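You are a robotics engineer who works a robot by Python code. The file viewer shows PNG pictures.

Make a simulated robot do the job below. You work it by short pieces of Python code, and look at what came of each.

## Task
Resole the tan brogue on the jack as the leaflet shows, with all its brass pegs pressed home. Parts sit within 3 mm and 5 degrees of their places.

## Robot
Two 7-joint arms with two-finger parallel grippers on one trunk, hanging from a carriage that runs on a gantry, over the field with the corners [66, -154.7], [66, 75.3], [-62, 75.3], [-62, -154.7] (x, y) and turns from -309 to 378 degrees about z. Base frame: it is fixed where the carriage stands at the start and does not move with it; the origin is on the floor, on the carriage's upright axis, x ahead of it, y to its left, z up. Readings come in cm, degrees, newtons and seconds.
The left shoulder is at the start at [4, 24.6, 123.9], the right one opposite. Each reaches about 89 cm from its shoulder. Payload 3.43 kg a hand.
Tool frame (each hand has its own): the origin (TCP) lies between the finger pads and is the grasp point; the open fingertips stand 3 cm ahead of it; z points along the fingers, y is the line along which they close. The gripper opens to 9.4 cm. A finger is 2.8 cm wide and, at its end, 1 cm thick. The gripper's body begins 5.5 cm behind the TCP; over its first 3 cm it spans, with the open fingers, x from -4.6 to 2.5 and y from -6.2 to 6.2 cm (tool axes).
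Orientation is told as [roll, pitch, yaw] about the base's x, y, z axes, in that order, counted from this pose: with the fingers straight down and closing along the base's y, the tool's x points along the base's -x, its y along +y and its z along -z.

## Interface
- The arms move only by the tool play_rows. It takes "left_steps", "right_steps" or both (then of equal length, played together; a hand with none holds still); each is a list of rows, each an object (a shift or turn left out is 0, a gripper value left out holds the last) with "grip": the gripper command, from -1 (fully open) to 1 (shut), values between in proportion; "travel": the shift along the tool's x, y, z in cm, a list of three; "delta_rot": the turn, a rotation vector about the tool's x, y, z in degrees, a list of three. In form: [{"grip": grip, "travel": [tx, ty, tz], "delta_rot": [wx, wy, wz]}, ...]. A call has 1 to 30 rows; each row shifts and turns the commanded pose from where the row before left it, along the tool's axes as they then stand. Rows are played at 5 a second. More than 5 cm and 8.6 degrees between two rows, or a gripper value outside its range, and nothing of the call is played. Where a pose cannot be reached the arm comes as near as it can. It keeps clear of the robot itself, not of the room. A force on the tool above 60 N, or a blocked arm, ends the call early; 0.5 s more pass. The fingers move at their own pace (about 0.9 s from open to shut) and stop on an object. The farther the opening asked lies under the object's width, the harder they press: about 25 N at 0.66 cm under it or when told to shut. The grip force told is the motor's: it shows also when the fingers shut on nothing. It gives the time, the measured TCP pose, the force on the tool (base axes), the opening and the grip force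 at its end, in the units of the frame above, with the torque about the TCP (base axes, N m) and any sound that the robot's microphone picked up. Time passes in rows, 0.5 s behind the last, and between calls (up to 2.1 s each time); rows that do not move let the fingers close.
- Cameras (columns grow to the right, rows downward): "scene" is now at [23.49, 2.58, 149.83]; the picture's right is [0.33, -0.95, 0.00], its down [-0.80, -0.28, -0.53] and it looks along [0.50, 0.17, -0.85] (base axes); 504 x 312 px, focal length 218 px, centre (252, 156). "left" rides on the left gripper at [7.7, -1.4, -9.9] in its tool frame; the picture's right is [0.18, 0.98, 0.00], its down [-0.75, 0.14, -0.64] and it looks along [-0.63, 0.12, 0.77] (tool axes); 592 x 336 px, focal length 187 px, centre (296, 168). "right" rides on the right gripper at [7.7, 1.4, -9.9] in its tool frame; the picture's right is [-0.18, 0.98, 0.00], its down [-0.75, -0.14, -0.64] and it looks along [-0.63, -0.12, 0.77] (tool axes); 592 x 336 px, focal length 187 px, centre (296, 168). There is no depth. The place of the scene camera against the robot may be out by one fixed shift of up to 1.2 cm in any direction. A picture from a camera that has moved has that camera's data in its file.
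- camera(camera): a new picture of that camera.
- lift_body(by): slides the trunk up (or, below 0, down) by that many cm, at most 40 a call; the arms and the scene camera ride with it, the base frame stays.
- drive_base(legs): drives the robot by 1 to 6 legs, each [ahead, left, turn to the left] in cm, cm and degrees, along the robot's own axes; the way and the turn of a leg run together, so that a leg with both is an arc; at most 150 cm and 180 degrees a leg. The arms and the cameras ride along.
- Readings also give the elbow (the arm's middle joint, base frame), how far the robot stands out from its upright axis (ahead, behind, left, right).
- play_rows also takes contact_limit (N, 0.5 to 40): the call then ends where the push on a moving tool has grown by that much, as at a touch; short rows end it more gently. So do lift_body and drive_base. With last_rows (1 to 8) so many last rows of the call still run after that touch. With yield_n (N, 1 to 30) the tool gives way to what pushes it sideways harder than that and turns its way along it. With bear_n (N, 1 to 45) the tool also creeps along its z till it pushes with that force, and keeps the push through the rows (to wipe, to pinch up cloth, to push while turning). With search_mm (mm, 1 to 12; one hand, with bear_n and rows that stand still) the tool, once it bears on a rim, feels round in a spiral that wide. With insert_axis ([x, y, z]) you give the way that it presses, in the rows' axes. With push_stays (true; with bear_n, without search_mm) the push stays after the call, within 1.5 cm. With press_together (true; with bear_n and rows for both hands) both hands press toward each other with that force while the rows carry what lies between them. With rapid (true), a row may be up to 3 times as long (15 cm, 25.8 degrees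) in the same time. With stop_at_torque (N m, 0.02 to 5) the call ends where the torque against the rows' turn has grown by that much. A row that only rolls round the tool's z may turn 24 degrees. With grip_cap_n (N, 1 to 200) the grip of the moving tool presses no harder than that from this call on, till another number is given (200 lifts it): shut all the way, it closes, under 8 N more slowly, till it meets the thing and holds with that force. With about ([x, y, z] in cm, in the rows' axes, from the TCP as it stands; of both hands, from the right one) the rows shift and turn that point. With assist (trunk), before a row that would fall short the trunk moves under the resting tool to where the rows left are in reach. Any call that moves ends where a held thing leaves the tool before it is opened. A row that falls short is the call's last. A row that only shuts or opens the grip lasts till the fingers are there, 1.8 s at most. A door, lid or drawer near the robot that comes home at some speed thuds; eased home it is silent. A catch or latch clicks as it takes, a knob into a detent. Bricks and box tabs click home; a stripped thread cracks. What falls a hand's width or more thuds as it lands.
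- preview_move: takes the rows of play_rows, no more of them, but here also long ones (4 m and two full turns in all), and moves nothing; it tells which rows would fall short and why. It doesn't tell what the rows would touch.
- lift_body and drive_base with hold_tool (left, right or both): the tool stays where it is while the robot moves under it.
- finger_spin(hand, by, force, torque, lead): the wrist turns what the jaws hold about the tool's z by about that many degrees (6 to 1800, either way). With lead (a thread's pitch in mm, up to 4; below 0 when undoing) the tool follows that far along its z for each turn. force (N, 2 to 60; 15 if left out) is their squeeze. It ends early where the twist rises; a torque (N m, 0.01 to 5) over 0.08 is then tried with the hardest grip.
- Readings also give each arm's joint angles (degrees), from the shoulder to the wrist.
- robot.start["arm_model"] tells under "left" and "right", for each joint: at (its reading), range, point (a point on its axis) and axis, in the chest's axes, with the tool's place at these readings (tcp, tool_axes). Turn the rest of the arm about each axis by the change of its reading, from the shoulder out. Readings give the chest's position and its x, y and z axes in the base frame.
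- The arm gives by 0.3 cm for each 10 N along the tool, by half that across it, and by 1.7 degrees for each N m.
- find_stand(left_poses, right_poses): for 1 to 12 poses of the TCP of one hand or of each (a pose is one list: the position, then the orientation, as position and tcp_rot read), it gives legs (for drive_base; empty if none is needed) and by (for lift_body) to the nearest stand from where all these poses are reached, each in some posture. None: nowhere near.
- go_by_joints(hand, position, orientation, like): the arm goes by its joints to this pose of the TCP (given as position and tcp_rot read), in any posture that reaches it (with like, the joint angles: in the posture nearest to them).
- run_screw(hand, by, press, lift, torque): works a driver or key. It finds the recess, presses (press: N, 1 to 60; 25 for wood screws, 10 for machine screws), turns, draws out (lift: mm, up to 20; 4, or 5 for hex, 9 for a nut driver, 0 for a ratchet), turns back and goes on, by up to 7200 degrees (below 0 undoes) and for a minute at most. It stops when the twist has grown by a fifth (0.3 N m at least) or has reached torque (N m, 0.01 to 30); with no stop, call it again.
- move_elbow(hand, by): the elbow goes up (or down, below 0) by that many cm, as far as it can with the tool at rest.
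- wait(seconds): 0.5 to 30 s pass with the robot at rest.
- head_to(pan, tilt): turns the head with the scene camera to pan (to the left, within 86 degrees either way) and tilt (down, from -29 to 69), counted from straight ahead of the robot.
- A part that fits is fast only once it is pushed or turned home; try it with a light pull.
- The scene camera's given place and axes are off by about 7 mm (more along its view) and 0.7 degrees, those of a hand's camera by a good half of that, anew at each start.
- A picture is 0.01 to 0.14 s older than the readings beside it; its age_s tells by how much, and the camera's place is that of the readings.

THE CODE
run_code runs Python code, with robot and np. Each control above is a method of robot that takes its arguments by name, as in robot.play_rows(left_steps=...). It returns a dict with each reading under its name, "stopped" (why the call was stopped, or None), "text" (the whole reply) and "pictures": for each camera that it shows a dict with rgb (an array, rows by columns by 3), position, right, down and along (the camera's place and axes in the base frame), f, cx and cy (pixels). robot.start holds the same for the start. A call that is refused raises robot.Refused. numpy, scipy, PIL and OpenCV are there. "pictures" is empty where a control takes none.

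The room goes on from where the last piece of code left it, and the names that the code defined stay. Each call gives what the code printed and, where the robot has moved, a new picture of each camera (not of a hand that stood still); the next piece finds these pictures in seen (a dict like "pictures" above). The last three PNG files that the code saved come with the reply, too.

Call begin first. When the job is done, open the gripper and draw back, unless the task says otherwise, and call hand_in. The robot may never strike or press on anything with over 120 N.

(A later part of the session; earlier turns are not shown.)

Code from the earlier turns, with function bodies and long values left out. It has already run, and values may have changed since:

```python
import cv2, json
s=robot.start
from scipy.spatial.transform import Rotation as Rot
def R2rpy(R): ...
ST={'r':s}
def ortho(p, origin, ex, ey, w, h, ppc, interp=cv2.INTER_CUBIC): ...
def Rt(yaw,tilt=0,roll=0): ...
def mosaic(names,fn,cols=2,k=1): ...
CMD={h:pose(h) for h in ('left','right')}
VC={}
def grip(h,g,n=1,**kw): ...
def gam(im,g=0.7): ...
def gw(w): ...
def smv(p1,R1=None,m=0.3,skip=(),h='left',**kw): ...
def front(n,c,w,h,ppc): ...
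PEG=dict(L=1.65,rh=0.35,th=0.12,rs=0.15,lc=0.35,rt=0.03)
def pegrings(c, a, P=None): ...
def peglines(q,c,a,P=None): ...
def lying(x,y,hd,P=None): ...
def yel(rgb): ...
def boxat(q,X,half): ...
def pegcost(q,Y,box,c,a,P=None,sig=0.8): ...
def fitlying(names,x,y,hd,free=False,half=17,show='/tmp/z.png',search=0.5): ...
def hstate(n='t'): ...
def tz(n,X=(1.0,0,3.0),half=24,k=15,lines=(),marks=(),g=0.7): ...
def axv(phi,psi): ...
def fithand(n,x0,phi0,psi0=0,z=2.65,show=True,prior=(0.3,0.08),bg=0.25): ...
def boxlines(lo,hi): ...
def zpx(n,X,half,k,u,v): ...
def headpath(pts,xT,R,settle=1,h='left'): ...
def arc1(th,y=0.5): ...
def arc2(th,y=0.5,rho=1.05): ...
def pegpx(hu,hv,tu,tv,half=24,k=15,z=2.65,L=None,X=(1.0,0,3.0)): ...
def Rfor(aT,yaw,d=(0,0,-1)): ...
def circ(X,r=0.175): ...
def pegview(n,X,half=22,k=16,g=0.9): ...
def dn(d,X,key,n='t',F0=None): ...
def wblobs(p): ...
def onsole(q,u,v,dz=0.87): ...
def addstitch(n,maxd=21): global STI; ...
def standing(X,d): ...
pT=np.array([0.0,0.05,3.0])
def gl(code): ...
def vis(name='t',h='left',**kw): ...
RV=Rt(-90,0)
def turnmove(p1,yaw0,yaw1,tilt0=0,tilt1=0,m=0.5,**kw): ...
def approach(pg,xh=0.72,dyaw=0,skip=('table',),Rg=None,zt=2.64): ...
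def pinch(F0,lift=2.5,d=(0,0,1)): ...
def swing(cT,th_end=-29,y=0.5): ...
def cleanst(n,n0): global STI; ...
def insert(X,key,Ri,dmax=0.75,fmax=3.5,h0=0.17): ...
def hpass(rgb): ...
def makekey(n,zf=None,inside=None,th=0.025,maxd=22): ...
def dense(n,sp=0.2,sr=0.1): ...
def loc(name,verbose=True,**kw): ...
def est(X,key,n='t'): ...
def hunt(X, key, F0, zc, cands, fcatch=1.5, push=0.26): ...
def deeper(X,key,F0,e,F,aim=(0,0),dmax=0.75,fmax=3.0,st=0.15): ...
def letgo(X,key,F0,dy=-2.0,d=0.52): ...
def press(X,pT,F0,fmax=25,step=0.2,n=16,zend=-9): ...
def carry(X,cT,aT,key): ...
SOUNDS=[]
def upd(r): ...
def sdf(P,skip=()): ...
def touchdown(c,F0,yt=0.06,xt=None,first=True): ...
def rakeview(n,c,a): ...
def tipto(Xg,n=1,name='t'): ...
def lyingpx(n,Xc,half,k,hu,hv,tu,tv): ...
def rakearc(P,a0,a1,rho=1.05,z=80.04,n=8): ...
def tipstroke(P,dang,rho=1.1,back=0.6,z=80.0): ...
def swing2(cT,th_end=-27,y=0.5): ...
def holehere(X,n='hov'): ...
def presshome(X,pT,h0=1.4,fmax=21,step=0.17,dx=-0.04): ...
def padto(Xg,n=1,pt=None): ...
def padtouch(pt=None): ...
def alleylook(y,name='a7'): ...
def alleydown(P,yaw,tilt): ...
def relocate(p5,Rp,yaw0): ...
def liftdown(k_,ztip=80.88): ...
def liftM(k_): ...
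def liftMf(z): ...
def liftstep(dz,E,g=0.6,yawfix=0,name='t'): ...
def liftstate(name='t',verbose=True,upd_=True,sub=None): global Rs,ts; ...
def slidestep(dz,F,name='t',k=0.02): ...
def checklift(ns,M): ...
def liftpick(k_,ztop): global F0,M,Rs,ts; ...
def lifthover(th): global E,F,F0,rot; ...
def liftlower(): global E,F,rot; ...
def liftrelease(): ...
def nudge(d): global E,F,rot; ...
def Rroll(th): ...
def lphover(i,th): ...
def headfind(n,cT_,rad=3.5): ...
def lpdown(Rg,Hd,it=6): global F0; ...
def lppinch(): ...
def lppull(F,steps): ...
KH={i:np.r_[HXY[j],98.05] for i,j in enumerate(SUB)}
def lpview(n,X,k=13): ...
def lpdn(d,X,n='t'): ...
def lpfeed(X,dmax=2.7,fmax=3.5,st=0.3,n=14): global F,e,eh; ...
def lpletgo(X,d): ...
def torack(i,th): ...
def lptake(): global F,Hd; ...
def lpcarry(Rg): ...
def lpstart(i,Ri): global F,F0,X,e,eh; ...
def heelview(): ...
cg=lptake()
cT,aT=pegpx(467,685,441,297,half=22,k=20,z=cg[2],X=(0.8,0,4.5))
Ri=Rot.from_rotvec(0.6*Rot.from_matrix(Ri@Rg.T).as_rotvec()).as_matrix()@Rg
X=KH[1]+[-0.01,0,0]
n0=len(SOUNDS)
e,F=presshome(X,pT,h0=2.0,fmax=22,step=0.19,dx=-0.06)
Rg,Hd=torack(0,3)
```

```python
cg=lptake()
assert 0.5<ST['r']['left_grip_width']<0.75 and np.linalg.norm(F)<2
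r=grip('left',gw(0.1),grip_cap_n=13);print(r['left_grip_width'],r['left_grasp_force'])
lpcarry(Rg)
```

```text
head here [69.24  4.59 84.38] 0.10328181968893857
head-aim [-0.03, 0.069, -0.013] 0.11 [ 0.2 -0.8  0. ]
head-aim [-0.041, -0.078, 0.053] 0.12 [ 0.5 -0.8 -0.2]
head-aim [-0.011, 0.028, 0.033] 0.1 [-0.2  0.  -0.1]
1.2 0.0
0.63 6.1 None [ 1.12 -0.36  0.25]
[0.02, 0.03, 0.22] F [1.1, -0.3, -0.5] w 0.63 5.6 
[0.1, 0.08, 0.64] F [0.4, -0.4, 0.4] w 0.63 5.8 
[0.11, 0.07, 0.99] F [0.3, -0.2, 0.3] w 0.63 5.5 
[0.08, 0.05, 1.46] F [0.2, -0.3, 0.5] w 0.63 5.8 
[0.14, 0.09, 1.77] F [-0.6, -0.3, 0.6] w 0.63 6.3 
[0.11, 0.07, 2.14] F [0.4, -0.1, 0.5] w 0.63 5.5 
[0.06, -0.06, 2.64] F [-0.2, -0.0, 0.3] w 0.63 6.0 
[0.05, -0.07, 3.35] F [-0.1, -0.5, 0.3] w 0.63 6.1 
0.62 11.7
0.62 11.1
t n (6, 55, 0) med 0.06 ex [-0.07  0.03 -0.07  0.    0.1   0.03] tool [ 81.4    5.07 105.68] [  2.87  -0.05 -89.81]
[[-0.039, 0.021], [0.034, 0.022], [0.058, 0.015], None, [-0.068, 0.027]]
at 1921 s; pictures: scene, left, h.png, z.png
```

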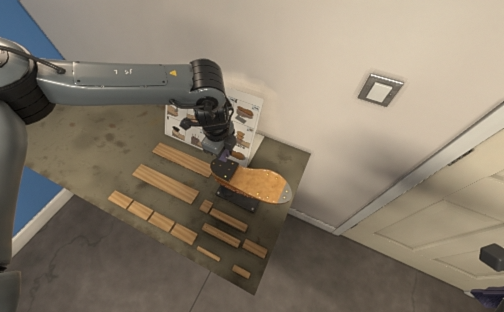

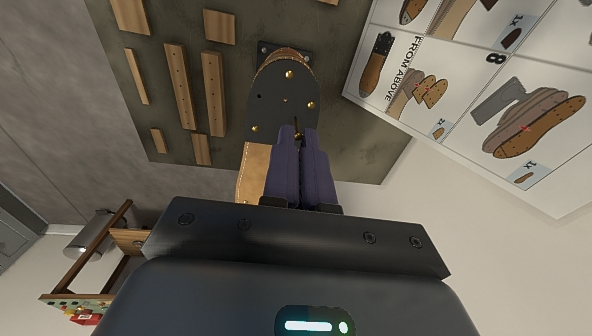

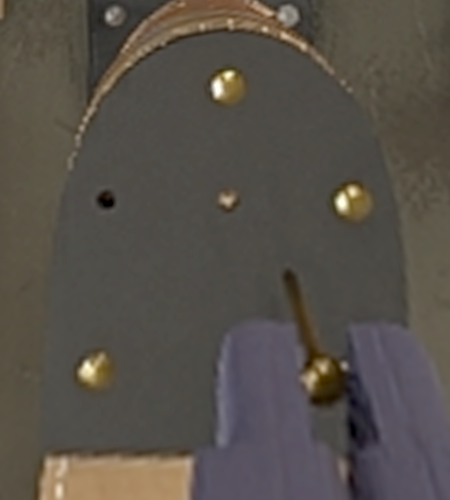

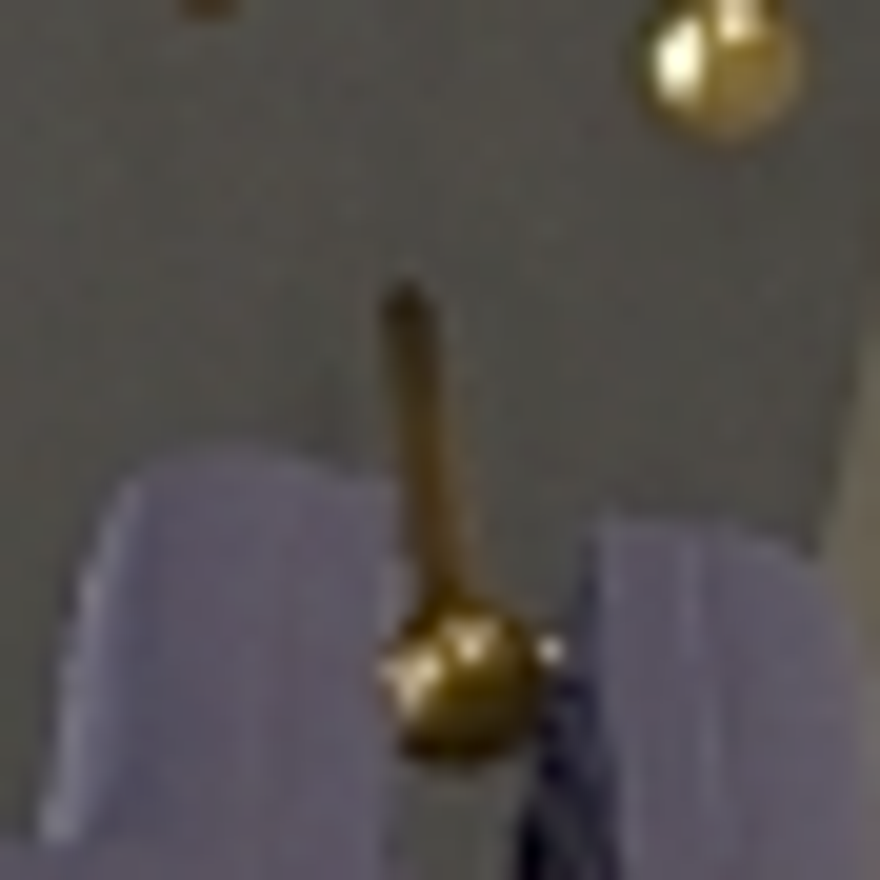

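```python
cT,aT=pegpx(462,683,406,281,half=22,k=20,z=cg[2],X=(0.8,0,4.5));tT=cT+aT*PEG['L']
print('axis in world',(CMD['left'][1]@aT).round(3))
Ri=Rfor(aT,-90);print(R2rpy(Ri))
Ri=Rot.from_rotvec(0.6*Rot.from_matrix(Ri@Rg.T).as_rotvec()).as_matrix()@Rg
lpstart(2,Ri)
```

```text
head [0.834, 0.01, 2.483] phi 91.9 psi -3.3 tip [0.714, -0.201, 6.195]
axis in world [-0.01 -0.03 -1.  ]
[  3.26   1.85 -89.95]
hole offset [0.03 0.03 0.  ]
align 6 err [0.044, -0.007, -0.024] rot [-0.03  0.05  0.18] F [-0.4, -0.6, 0.7] [[-0.05, 0.03, 0.02], [0.1, -0.03, 0.03], [-0.08, 0.01, 0.0], [0.05, -0.02, 0.1], [-0.0, 0.09, -0.02], [0.04, -0.01, -0.02]]
tip [0.0, -0.03, -0.21] head [0.01, 0.02] F [0.2, -0.3, 0.1] w 0.62  
tip [-0.08, -0.08, -0.37] head [-0.07, -0.03] F [-0.1, -0.1, -0.2] w 0.62
at 1927 s; pictures: scene, left, z.png
```

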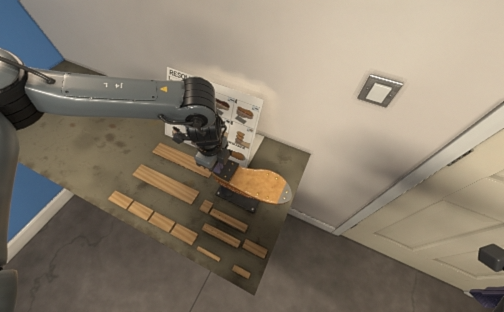

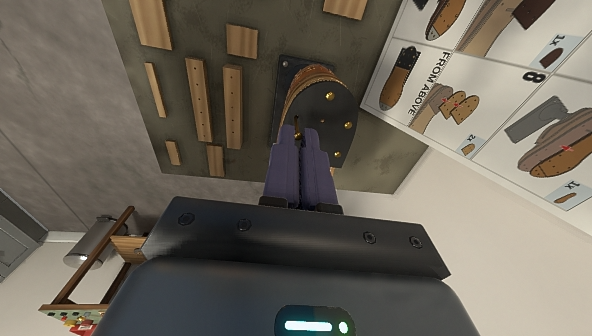

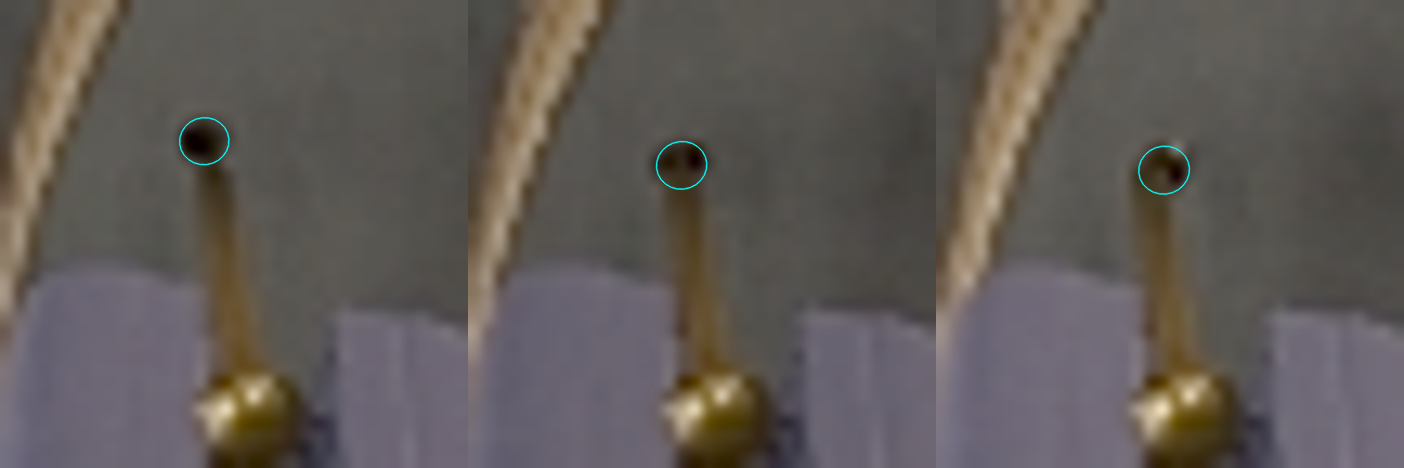

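```python
lpfeed(X,dmax=1.25,fmax=2.5,st=0.28)
if e[2]<-1.1:
    lpfeed(X,dmax=2.3,fmax=6.5,st=0.2)
    lpletgo(X,-e[2])
```

```text
tip [0.07, -0.0, -0.71] head [0.08, 0.05] F [0.5, -0.2, -0.2] w 0.62  
tip [0.07, 0.02, -0.97] head [0.08, 0.07] F [0.2, -0.4, 0.1] w 0.62  
tip [-0.04, 0.01, -1.24] head [-0.03, 0.07] F [0.3, -0.1, -0.0] w 0.63  
tip [-0.04, 0.02, -1.37] head [-0.04, 0.07] F [-0.2, -0.4, 2.3] w 0.61  
tip [0.07, -0.07, -1.47] head [0.08, -0.02] F [-0.2, 0.0, 3.8] w 0.61  
left t 1932.6 pos [78.13, 5.58, 102.75] rot [3.1, 1.1, -89.8] F [-0.2, -0.9, 5.3] T [0.04, -0.01, 0.0] w 0.61 g 11.5 stop None
    cmd [ 77.85   5.58 102.29] meas-cmd [ 0.28 -0.    0.46] rot err 0.18 q [102.8, 45.7, -118.6, 104.3, -68.3, 0.6, 57.2]
tip [0.1, -0.08, -1.55] head [0.11, -0.03] F [-0.2, 0.1, 4.7] w 0.61  
tip [-0.02, -0.12, -1.84] head [-0.02, -0.08] F [-0.0, 0.2, 3.8] w 0.61  
tip [0.0, -0.09, -2.09] head [0.01, -0.04] F [-0.2, -0.1, 4.4] w 0.61  
tip [0.05, -0.09, -2.27] head [0.05, -0.04] F [-0.2, 0.1, 6.3] w 0.61  
1.67 [ 0.21 -0.61 -0.02]
t n (5, 46, 0) med 0.08 ex [-0.01  0.03  0.   -0.06  0.07  0.01] tool [ 77.93   4.58 104.52] [  0.07   0.2  -90.15]
at 1939 s; pictures: scene, left, z.png
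```

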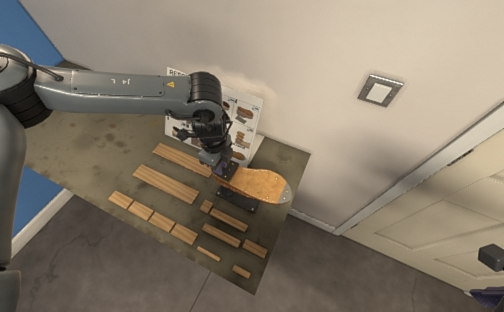

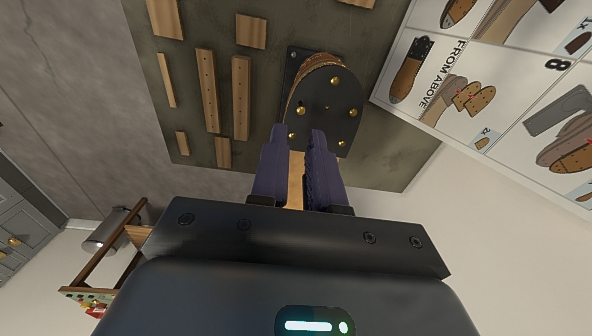

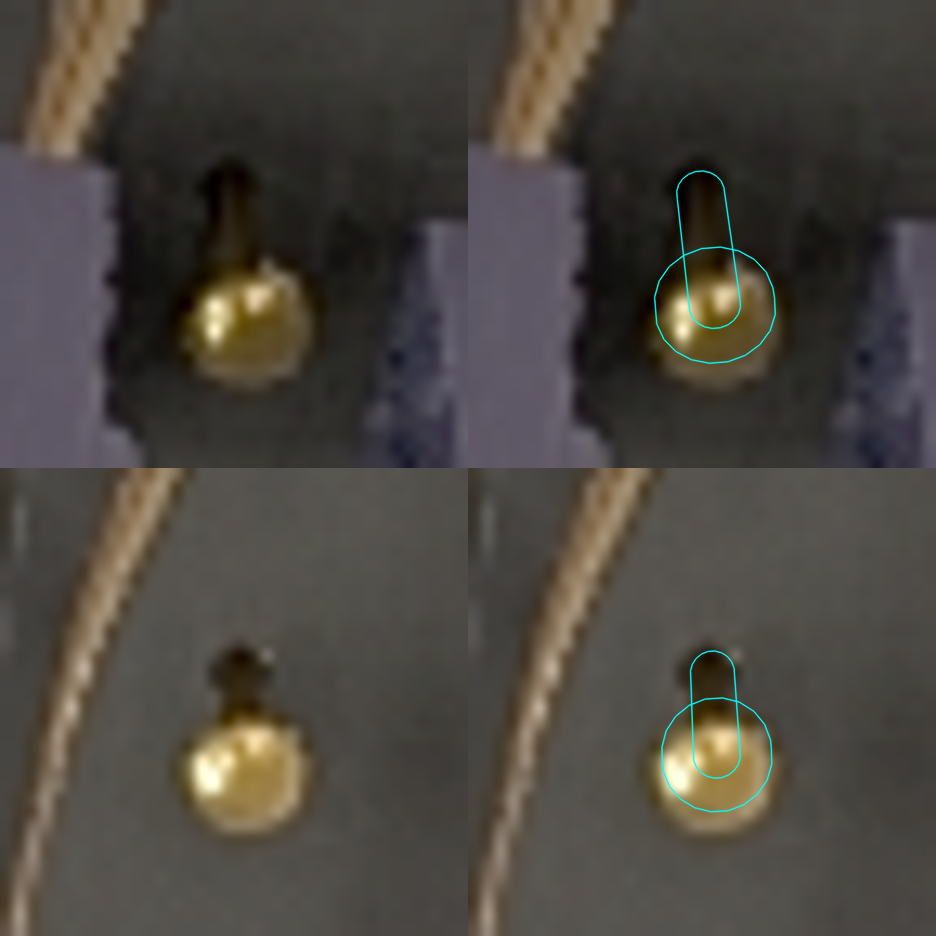

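```python
X=KH[2].copy()
n0=len(SOUNDS)
e,F=presshome(X,pT,h0=2.1,fmax=22,step=0.19,dx=-0.06)
print(SOUNDS[n0:])
heelview()
```

```text
align 2 err [0.031, -0.007, -0.085] rot [ 0.1  -0.07 -0.13] F [0.6, 0.7, 0.3] 
tips-hole [-0.04, -0.0, 1.85] F [0.1, 0.2, 0.7]  
tips-hole [-0.01, -0.01, 1.7] F [-0.7, -0.2, 2.1]  
tips-hole [0.06, -0.05, 1.69] F [-1.0, 0.6, 5.7]  
tips-hole [0.11, -0.03, 1.67] F [-1.8, 1.1, 10.0]  
tips-hole [0.1, -0.01, 1.58] F [-2.7, 0.9, 12.7]  
tips-hole [0.09, -0.05, 1.5] F [-2.0, 0.9, 14.6]  
tips-hole [0.03, -0.01, 1.22] F [-1.6, 0.9, 12.8]  
tips-hole [0.01, 0.01, 1.1] F [-1.5, 0.8, 11.4]  
tips-hole [0.01, 0.03, 0.92] F [-1.3, 0.1, 11.5]  
tips-hole [0.01, -0.0, 0.61] F [-0.9, 0.8, 11.3]  
tips-hole [-0.0, -0.01, 0.4] F [-1.0, 1.8, 11.6]  
  ** 1950.7 heard: snap
tips-hole [-0.03, -0.01, 0.19] F [-0.2, 1.9, 11.7]  ['heard: snap']
tips-hole [-0.02, -0.01, 0.11] F [-1.0, 1.9, 13.3]  
tips-hole [-0.02, -0.0, 0.09] F [-2.4, 1.5, 18.2]  
tips-hole [-0.0, 0.01, 0.08] F [-5.0, 1.1, 21.8]  
tips-hole [0.01, 0.01, 0.07] F [-5.4, 1.4, 26.1]  
[(1950.7, 'heard: snap')]
hv n (6, 39, 2) med 0.06 ex [-0.   -0.06 -0.03 -0.06  0.07  0.  ] tool [ 80.43   0.87 105.62] [  0.02   0.18 -90.16]
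at 1957 s; pictures: scene, left, h.png
```

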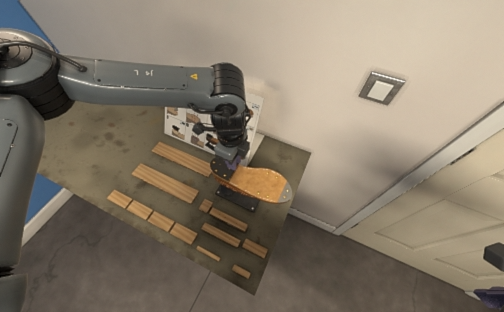

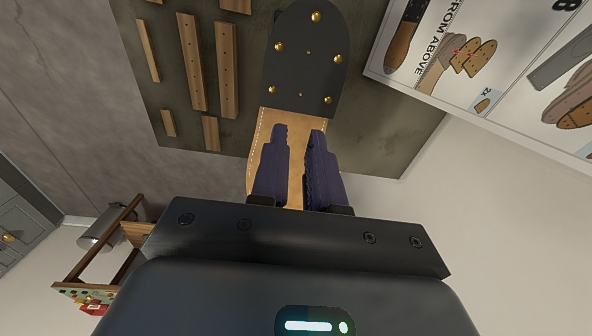

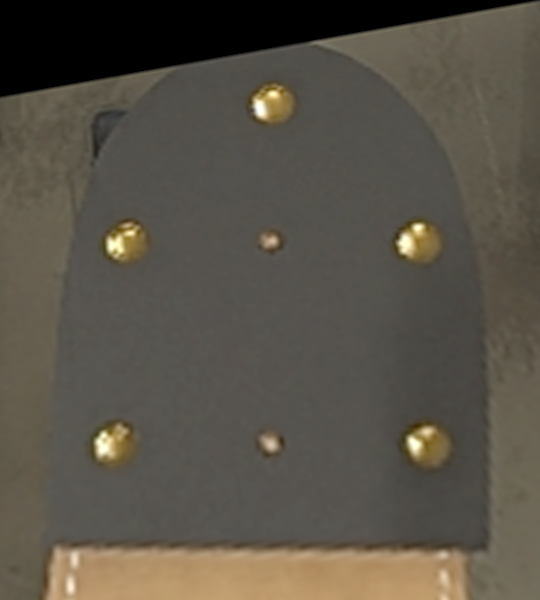

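```python
grip('left',gw(9.0),grip_cap_n=200)
smv([80.5,-13.5,107.5],RV,step=3,settle=3)
vis('f1',verbose=True,sync=False)
a=gam(ortho(VC['f1'],[80.6,-10,97.7],[1,0,0],[0,-1,0],14,20,40))
smv([70,-8,105],RV,step=3)
turnmove([68,-10,99.0],-90,-12,0,-48,step=2.5)
vis('f2',verbose=True,sync=False)
smv([68.5,5.5,99.3],Rt(-12,-48),step=2.5,settle=3)
vis('f3',verbose=True,sync=False)
cv2.imwrite('/tmp/h.png',a[...,::-1])
mosaic([front('f2',[80.5,-11,97.3],18,6,80),front('f3',[80.5,4.5,97.3],18,6,80)],'/tmp/z.png',1)
print(SOUNDS)
```

```text
f1 n (0, 0, 43) med 0.18 ex [ 0.02 -0.02 -0.13 -0.05 -0.01 -0.02] tool [ 80.57 -13.52 107.05] [  0.25  -0.24 -90.11]
f2 n (0, 43, 0) med 0.05 ex [-0.   -0.01  0.02  0.06 -0.02 -0.02] tool [68.1  -9.95 98.7 ] [ -0.01 -47.97 -11.99]
f3 n (0, 54, 0) med 0.05 ex [-0.   -0.    0.03  0.03 -0.06 -0.01] tool [68.38  5.35 99.11] [ -0.15 -47.98 -11.91]
[(1178.2, 'heard: snap'), (1363.3, 'heard: snap'), (1475.8, 'heard: snap'), (1706.7, 'heard: snap'), (1766.4, 'heard: snap'), (1826.6, 'heard: snap'), (1890.4, 'heard: snap'), (1950.7, 'heard: snap')]
at 1968 s; pictures: scene, left, h.png, z.png
```

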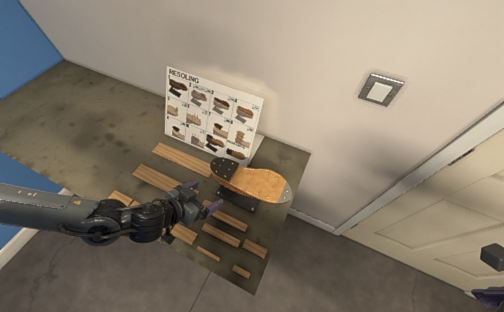

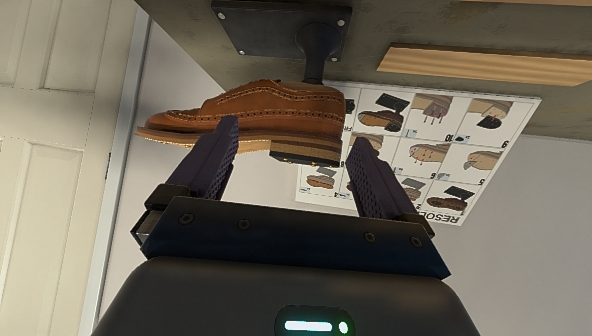

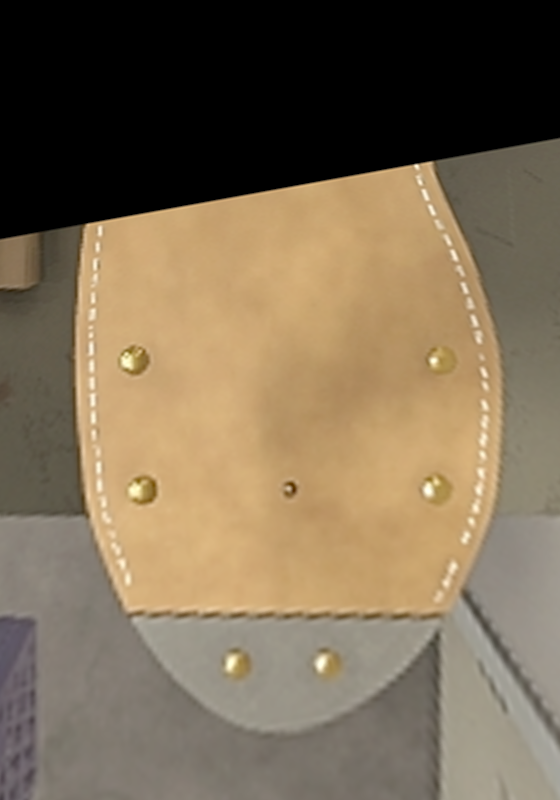

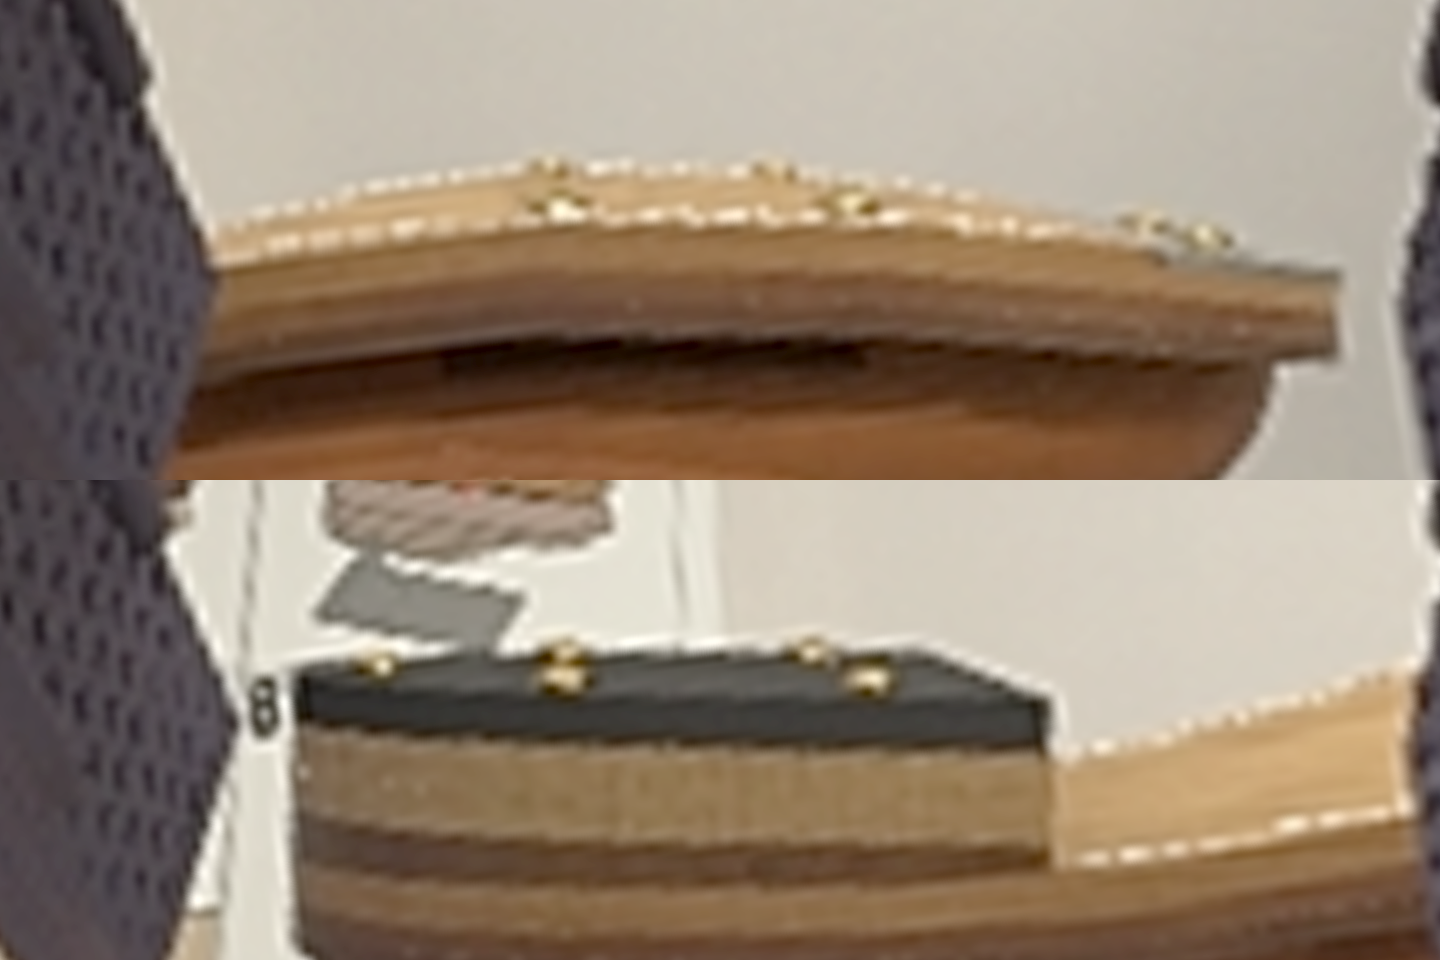

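```python
smv([62,8,106],Rt(-12,-48),step=3)
smv([52,22,113],Rt(-25,-35),step=3,settle=2)
r=grip('left',-1,grip_cap_n=200)
r=upd(robot.wait(seconds=3))
print(r['left_position'],r['left_grip_width'],r['right_position'],r['right_grip_width'],SOUNDS[-1])
s=robot.camera(camera='scene')['pictures']['scene']['rgb']
cv2.imwrite('/tmp/z.png',cv2.resize(s[50:300,90:330],None,fx=4.5,fy=4.5,interpolation=cv2.INTER_CUBIC)[...,::-1])
```

```text
Traceback (most recent call last):
  File "code282", line 1, in <module>
    smv([62,8,106],Rt(-12,-48),step=3)
    ~~~^^^^^^^^^^^^^^^^^^^^^^^^^^^^^^^
  File "code38", line 27, in smv
    R1=CMD[h][1] if R1 is None else R1;safe(p1,R1,None,m,skip,h);kw.setdefault('quiet',True);return mv(h,p1,R1,**kw)
                                                                                                    ~~^^^^^^^^^^^^^^
  File "code21", line 17, in mv
    if 'every row is in reach' not in t: raise Short(t)
                                         ^^^^^^^^^^^^^^
Short: left hand would fall short: row 3, 4 (row 3: joint 4 at its end (1 is at the shoulder); short by 2.6 cm and 0.0 degrees; the last pose is in reach with the trunk moved by 5.0 cm; with assist the robot looks for a place from which the rows are in reach)
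at 1968 s; pictures: scene
```

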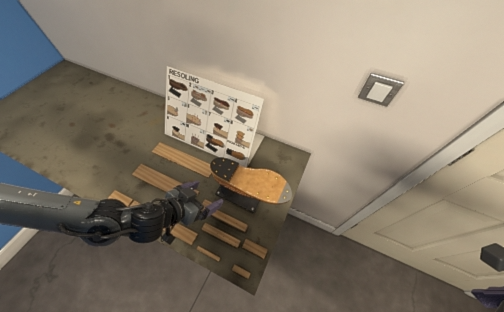

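```python
r=grip('left',-1,grip_cap_n=200)
r=upd(robot.lift_body(by=8));print(r['stopped'],r['left_position'])
r=upd(robot.drive_base(legs=[[-15,0,0]]));print(r['stopped'],r['left_position'])
r=upd(robot.wait(seconds=3))
print(r['left_position'],r['left_grip_width'],r['right_position'],r['right_grip_width'],SOUNDS[-1])
s=robot.camera(camera='scene')['pictures']['scene']['rgb']
cv2.imwrite('/tmp/z.png',cv2.resize(s[40:280,100:340],None,fx=4.5,fy=4.5,interpolation=cv2.INTER_CUBIC)[...,::-1])
```

```text
None [68.3, 5.25, 107.04]
None [53.36, 5.46, 107.09]
[53.32, 5.47, 107.11] 9.38 [50.18, -52.49, 125.77] 9.36 (1950.7, 'heard: snap')
at 1974 s; pictures: scene, right, left, z.png
```

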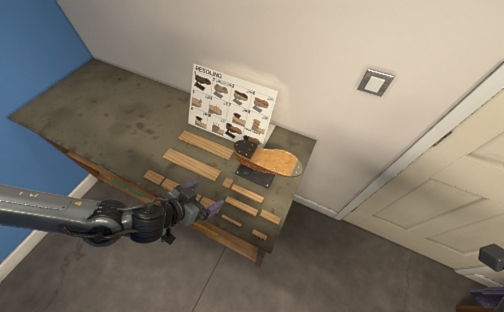

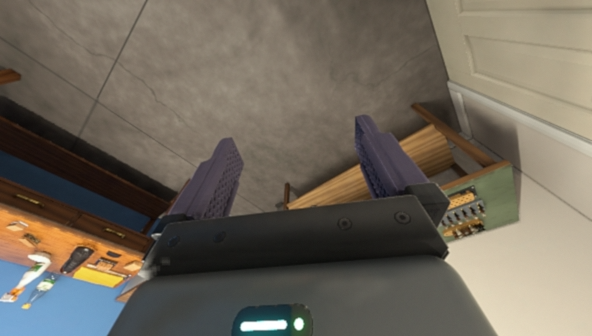

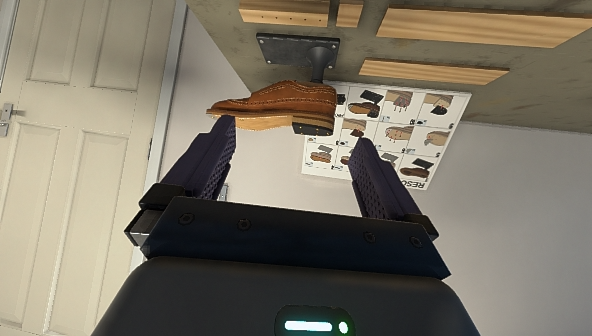

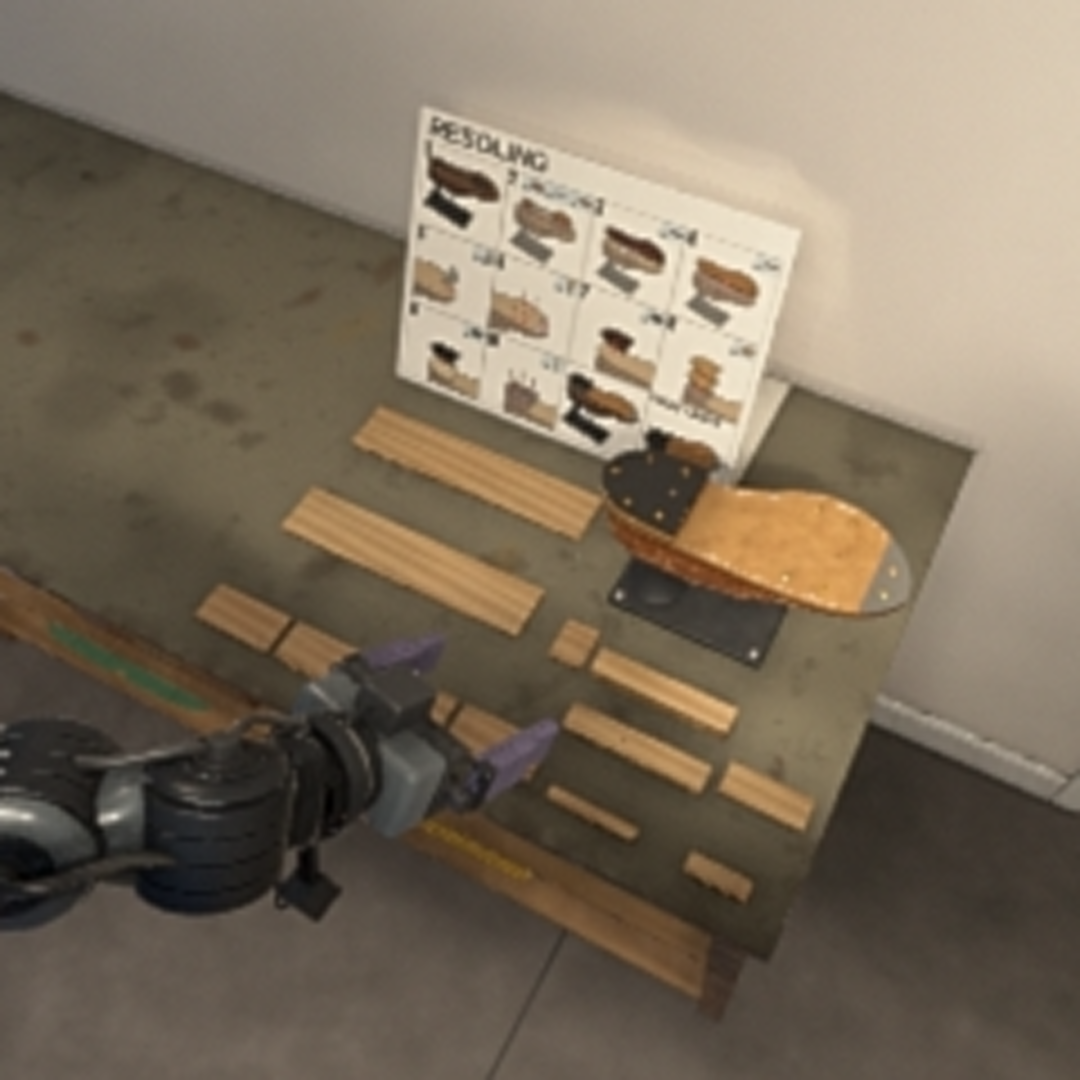

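Request:
hand_in()

```text
Handed in.
```

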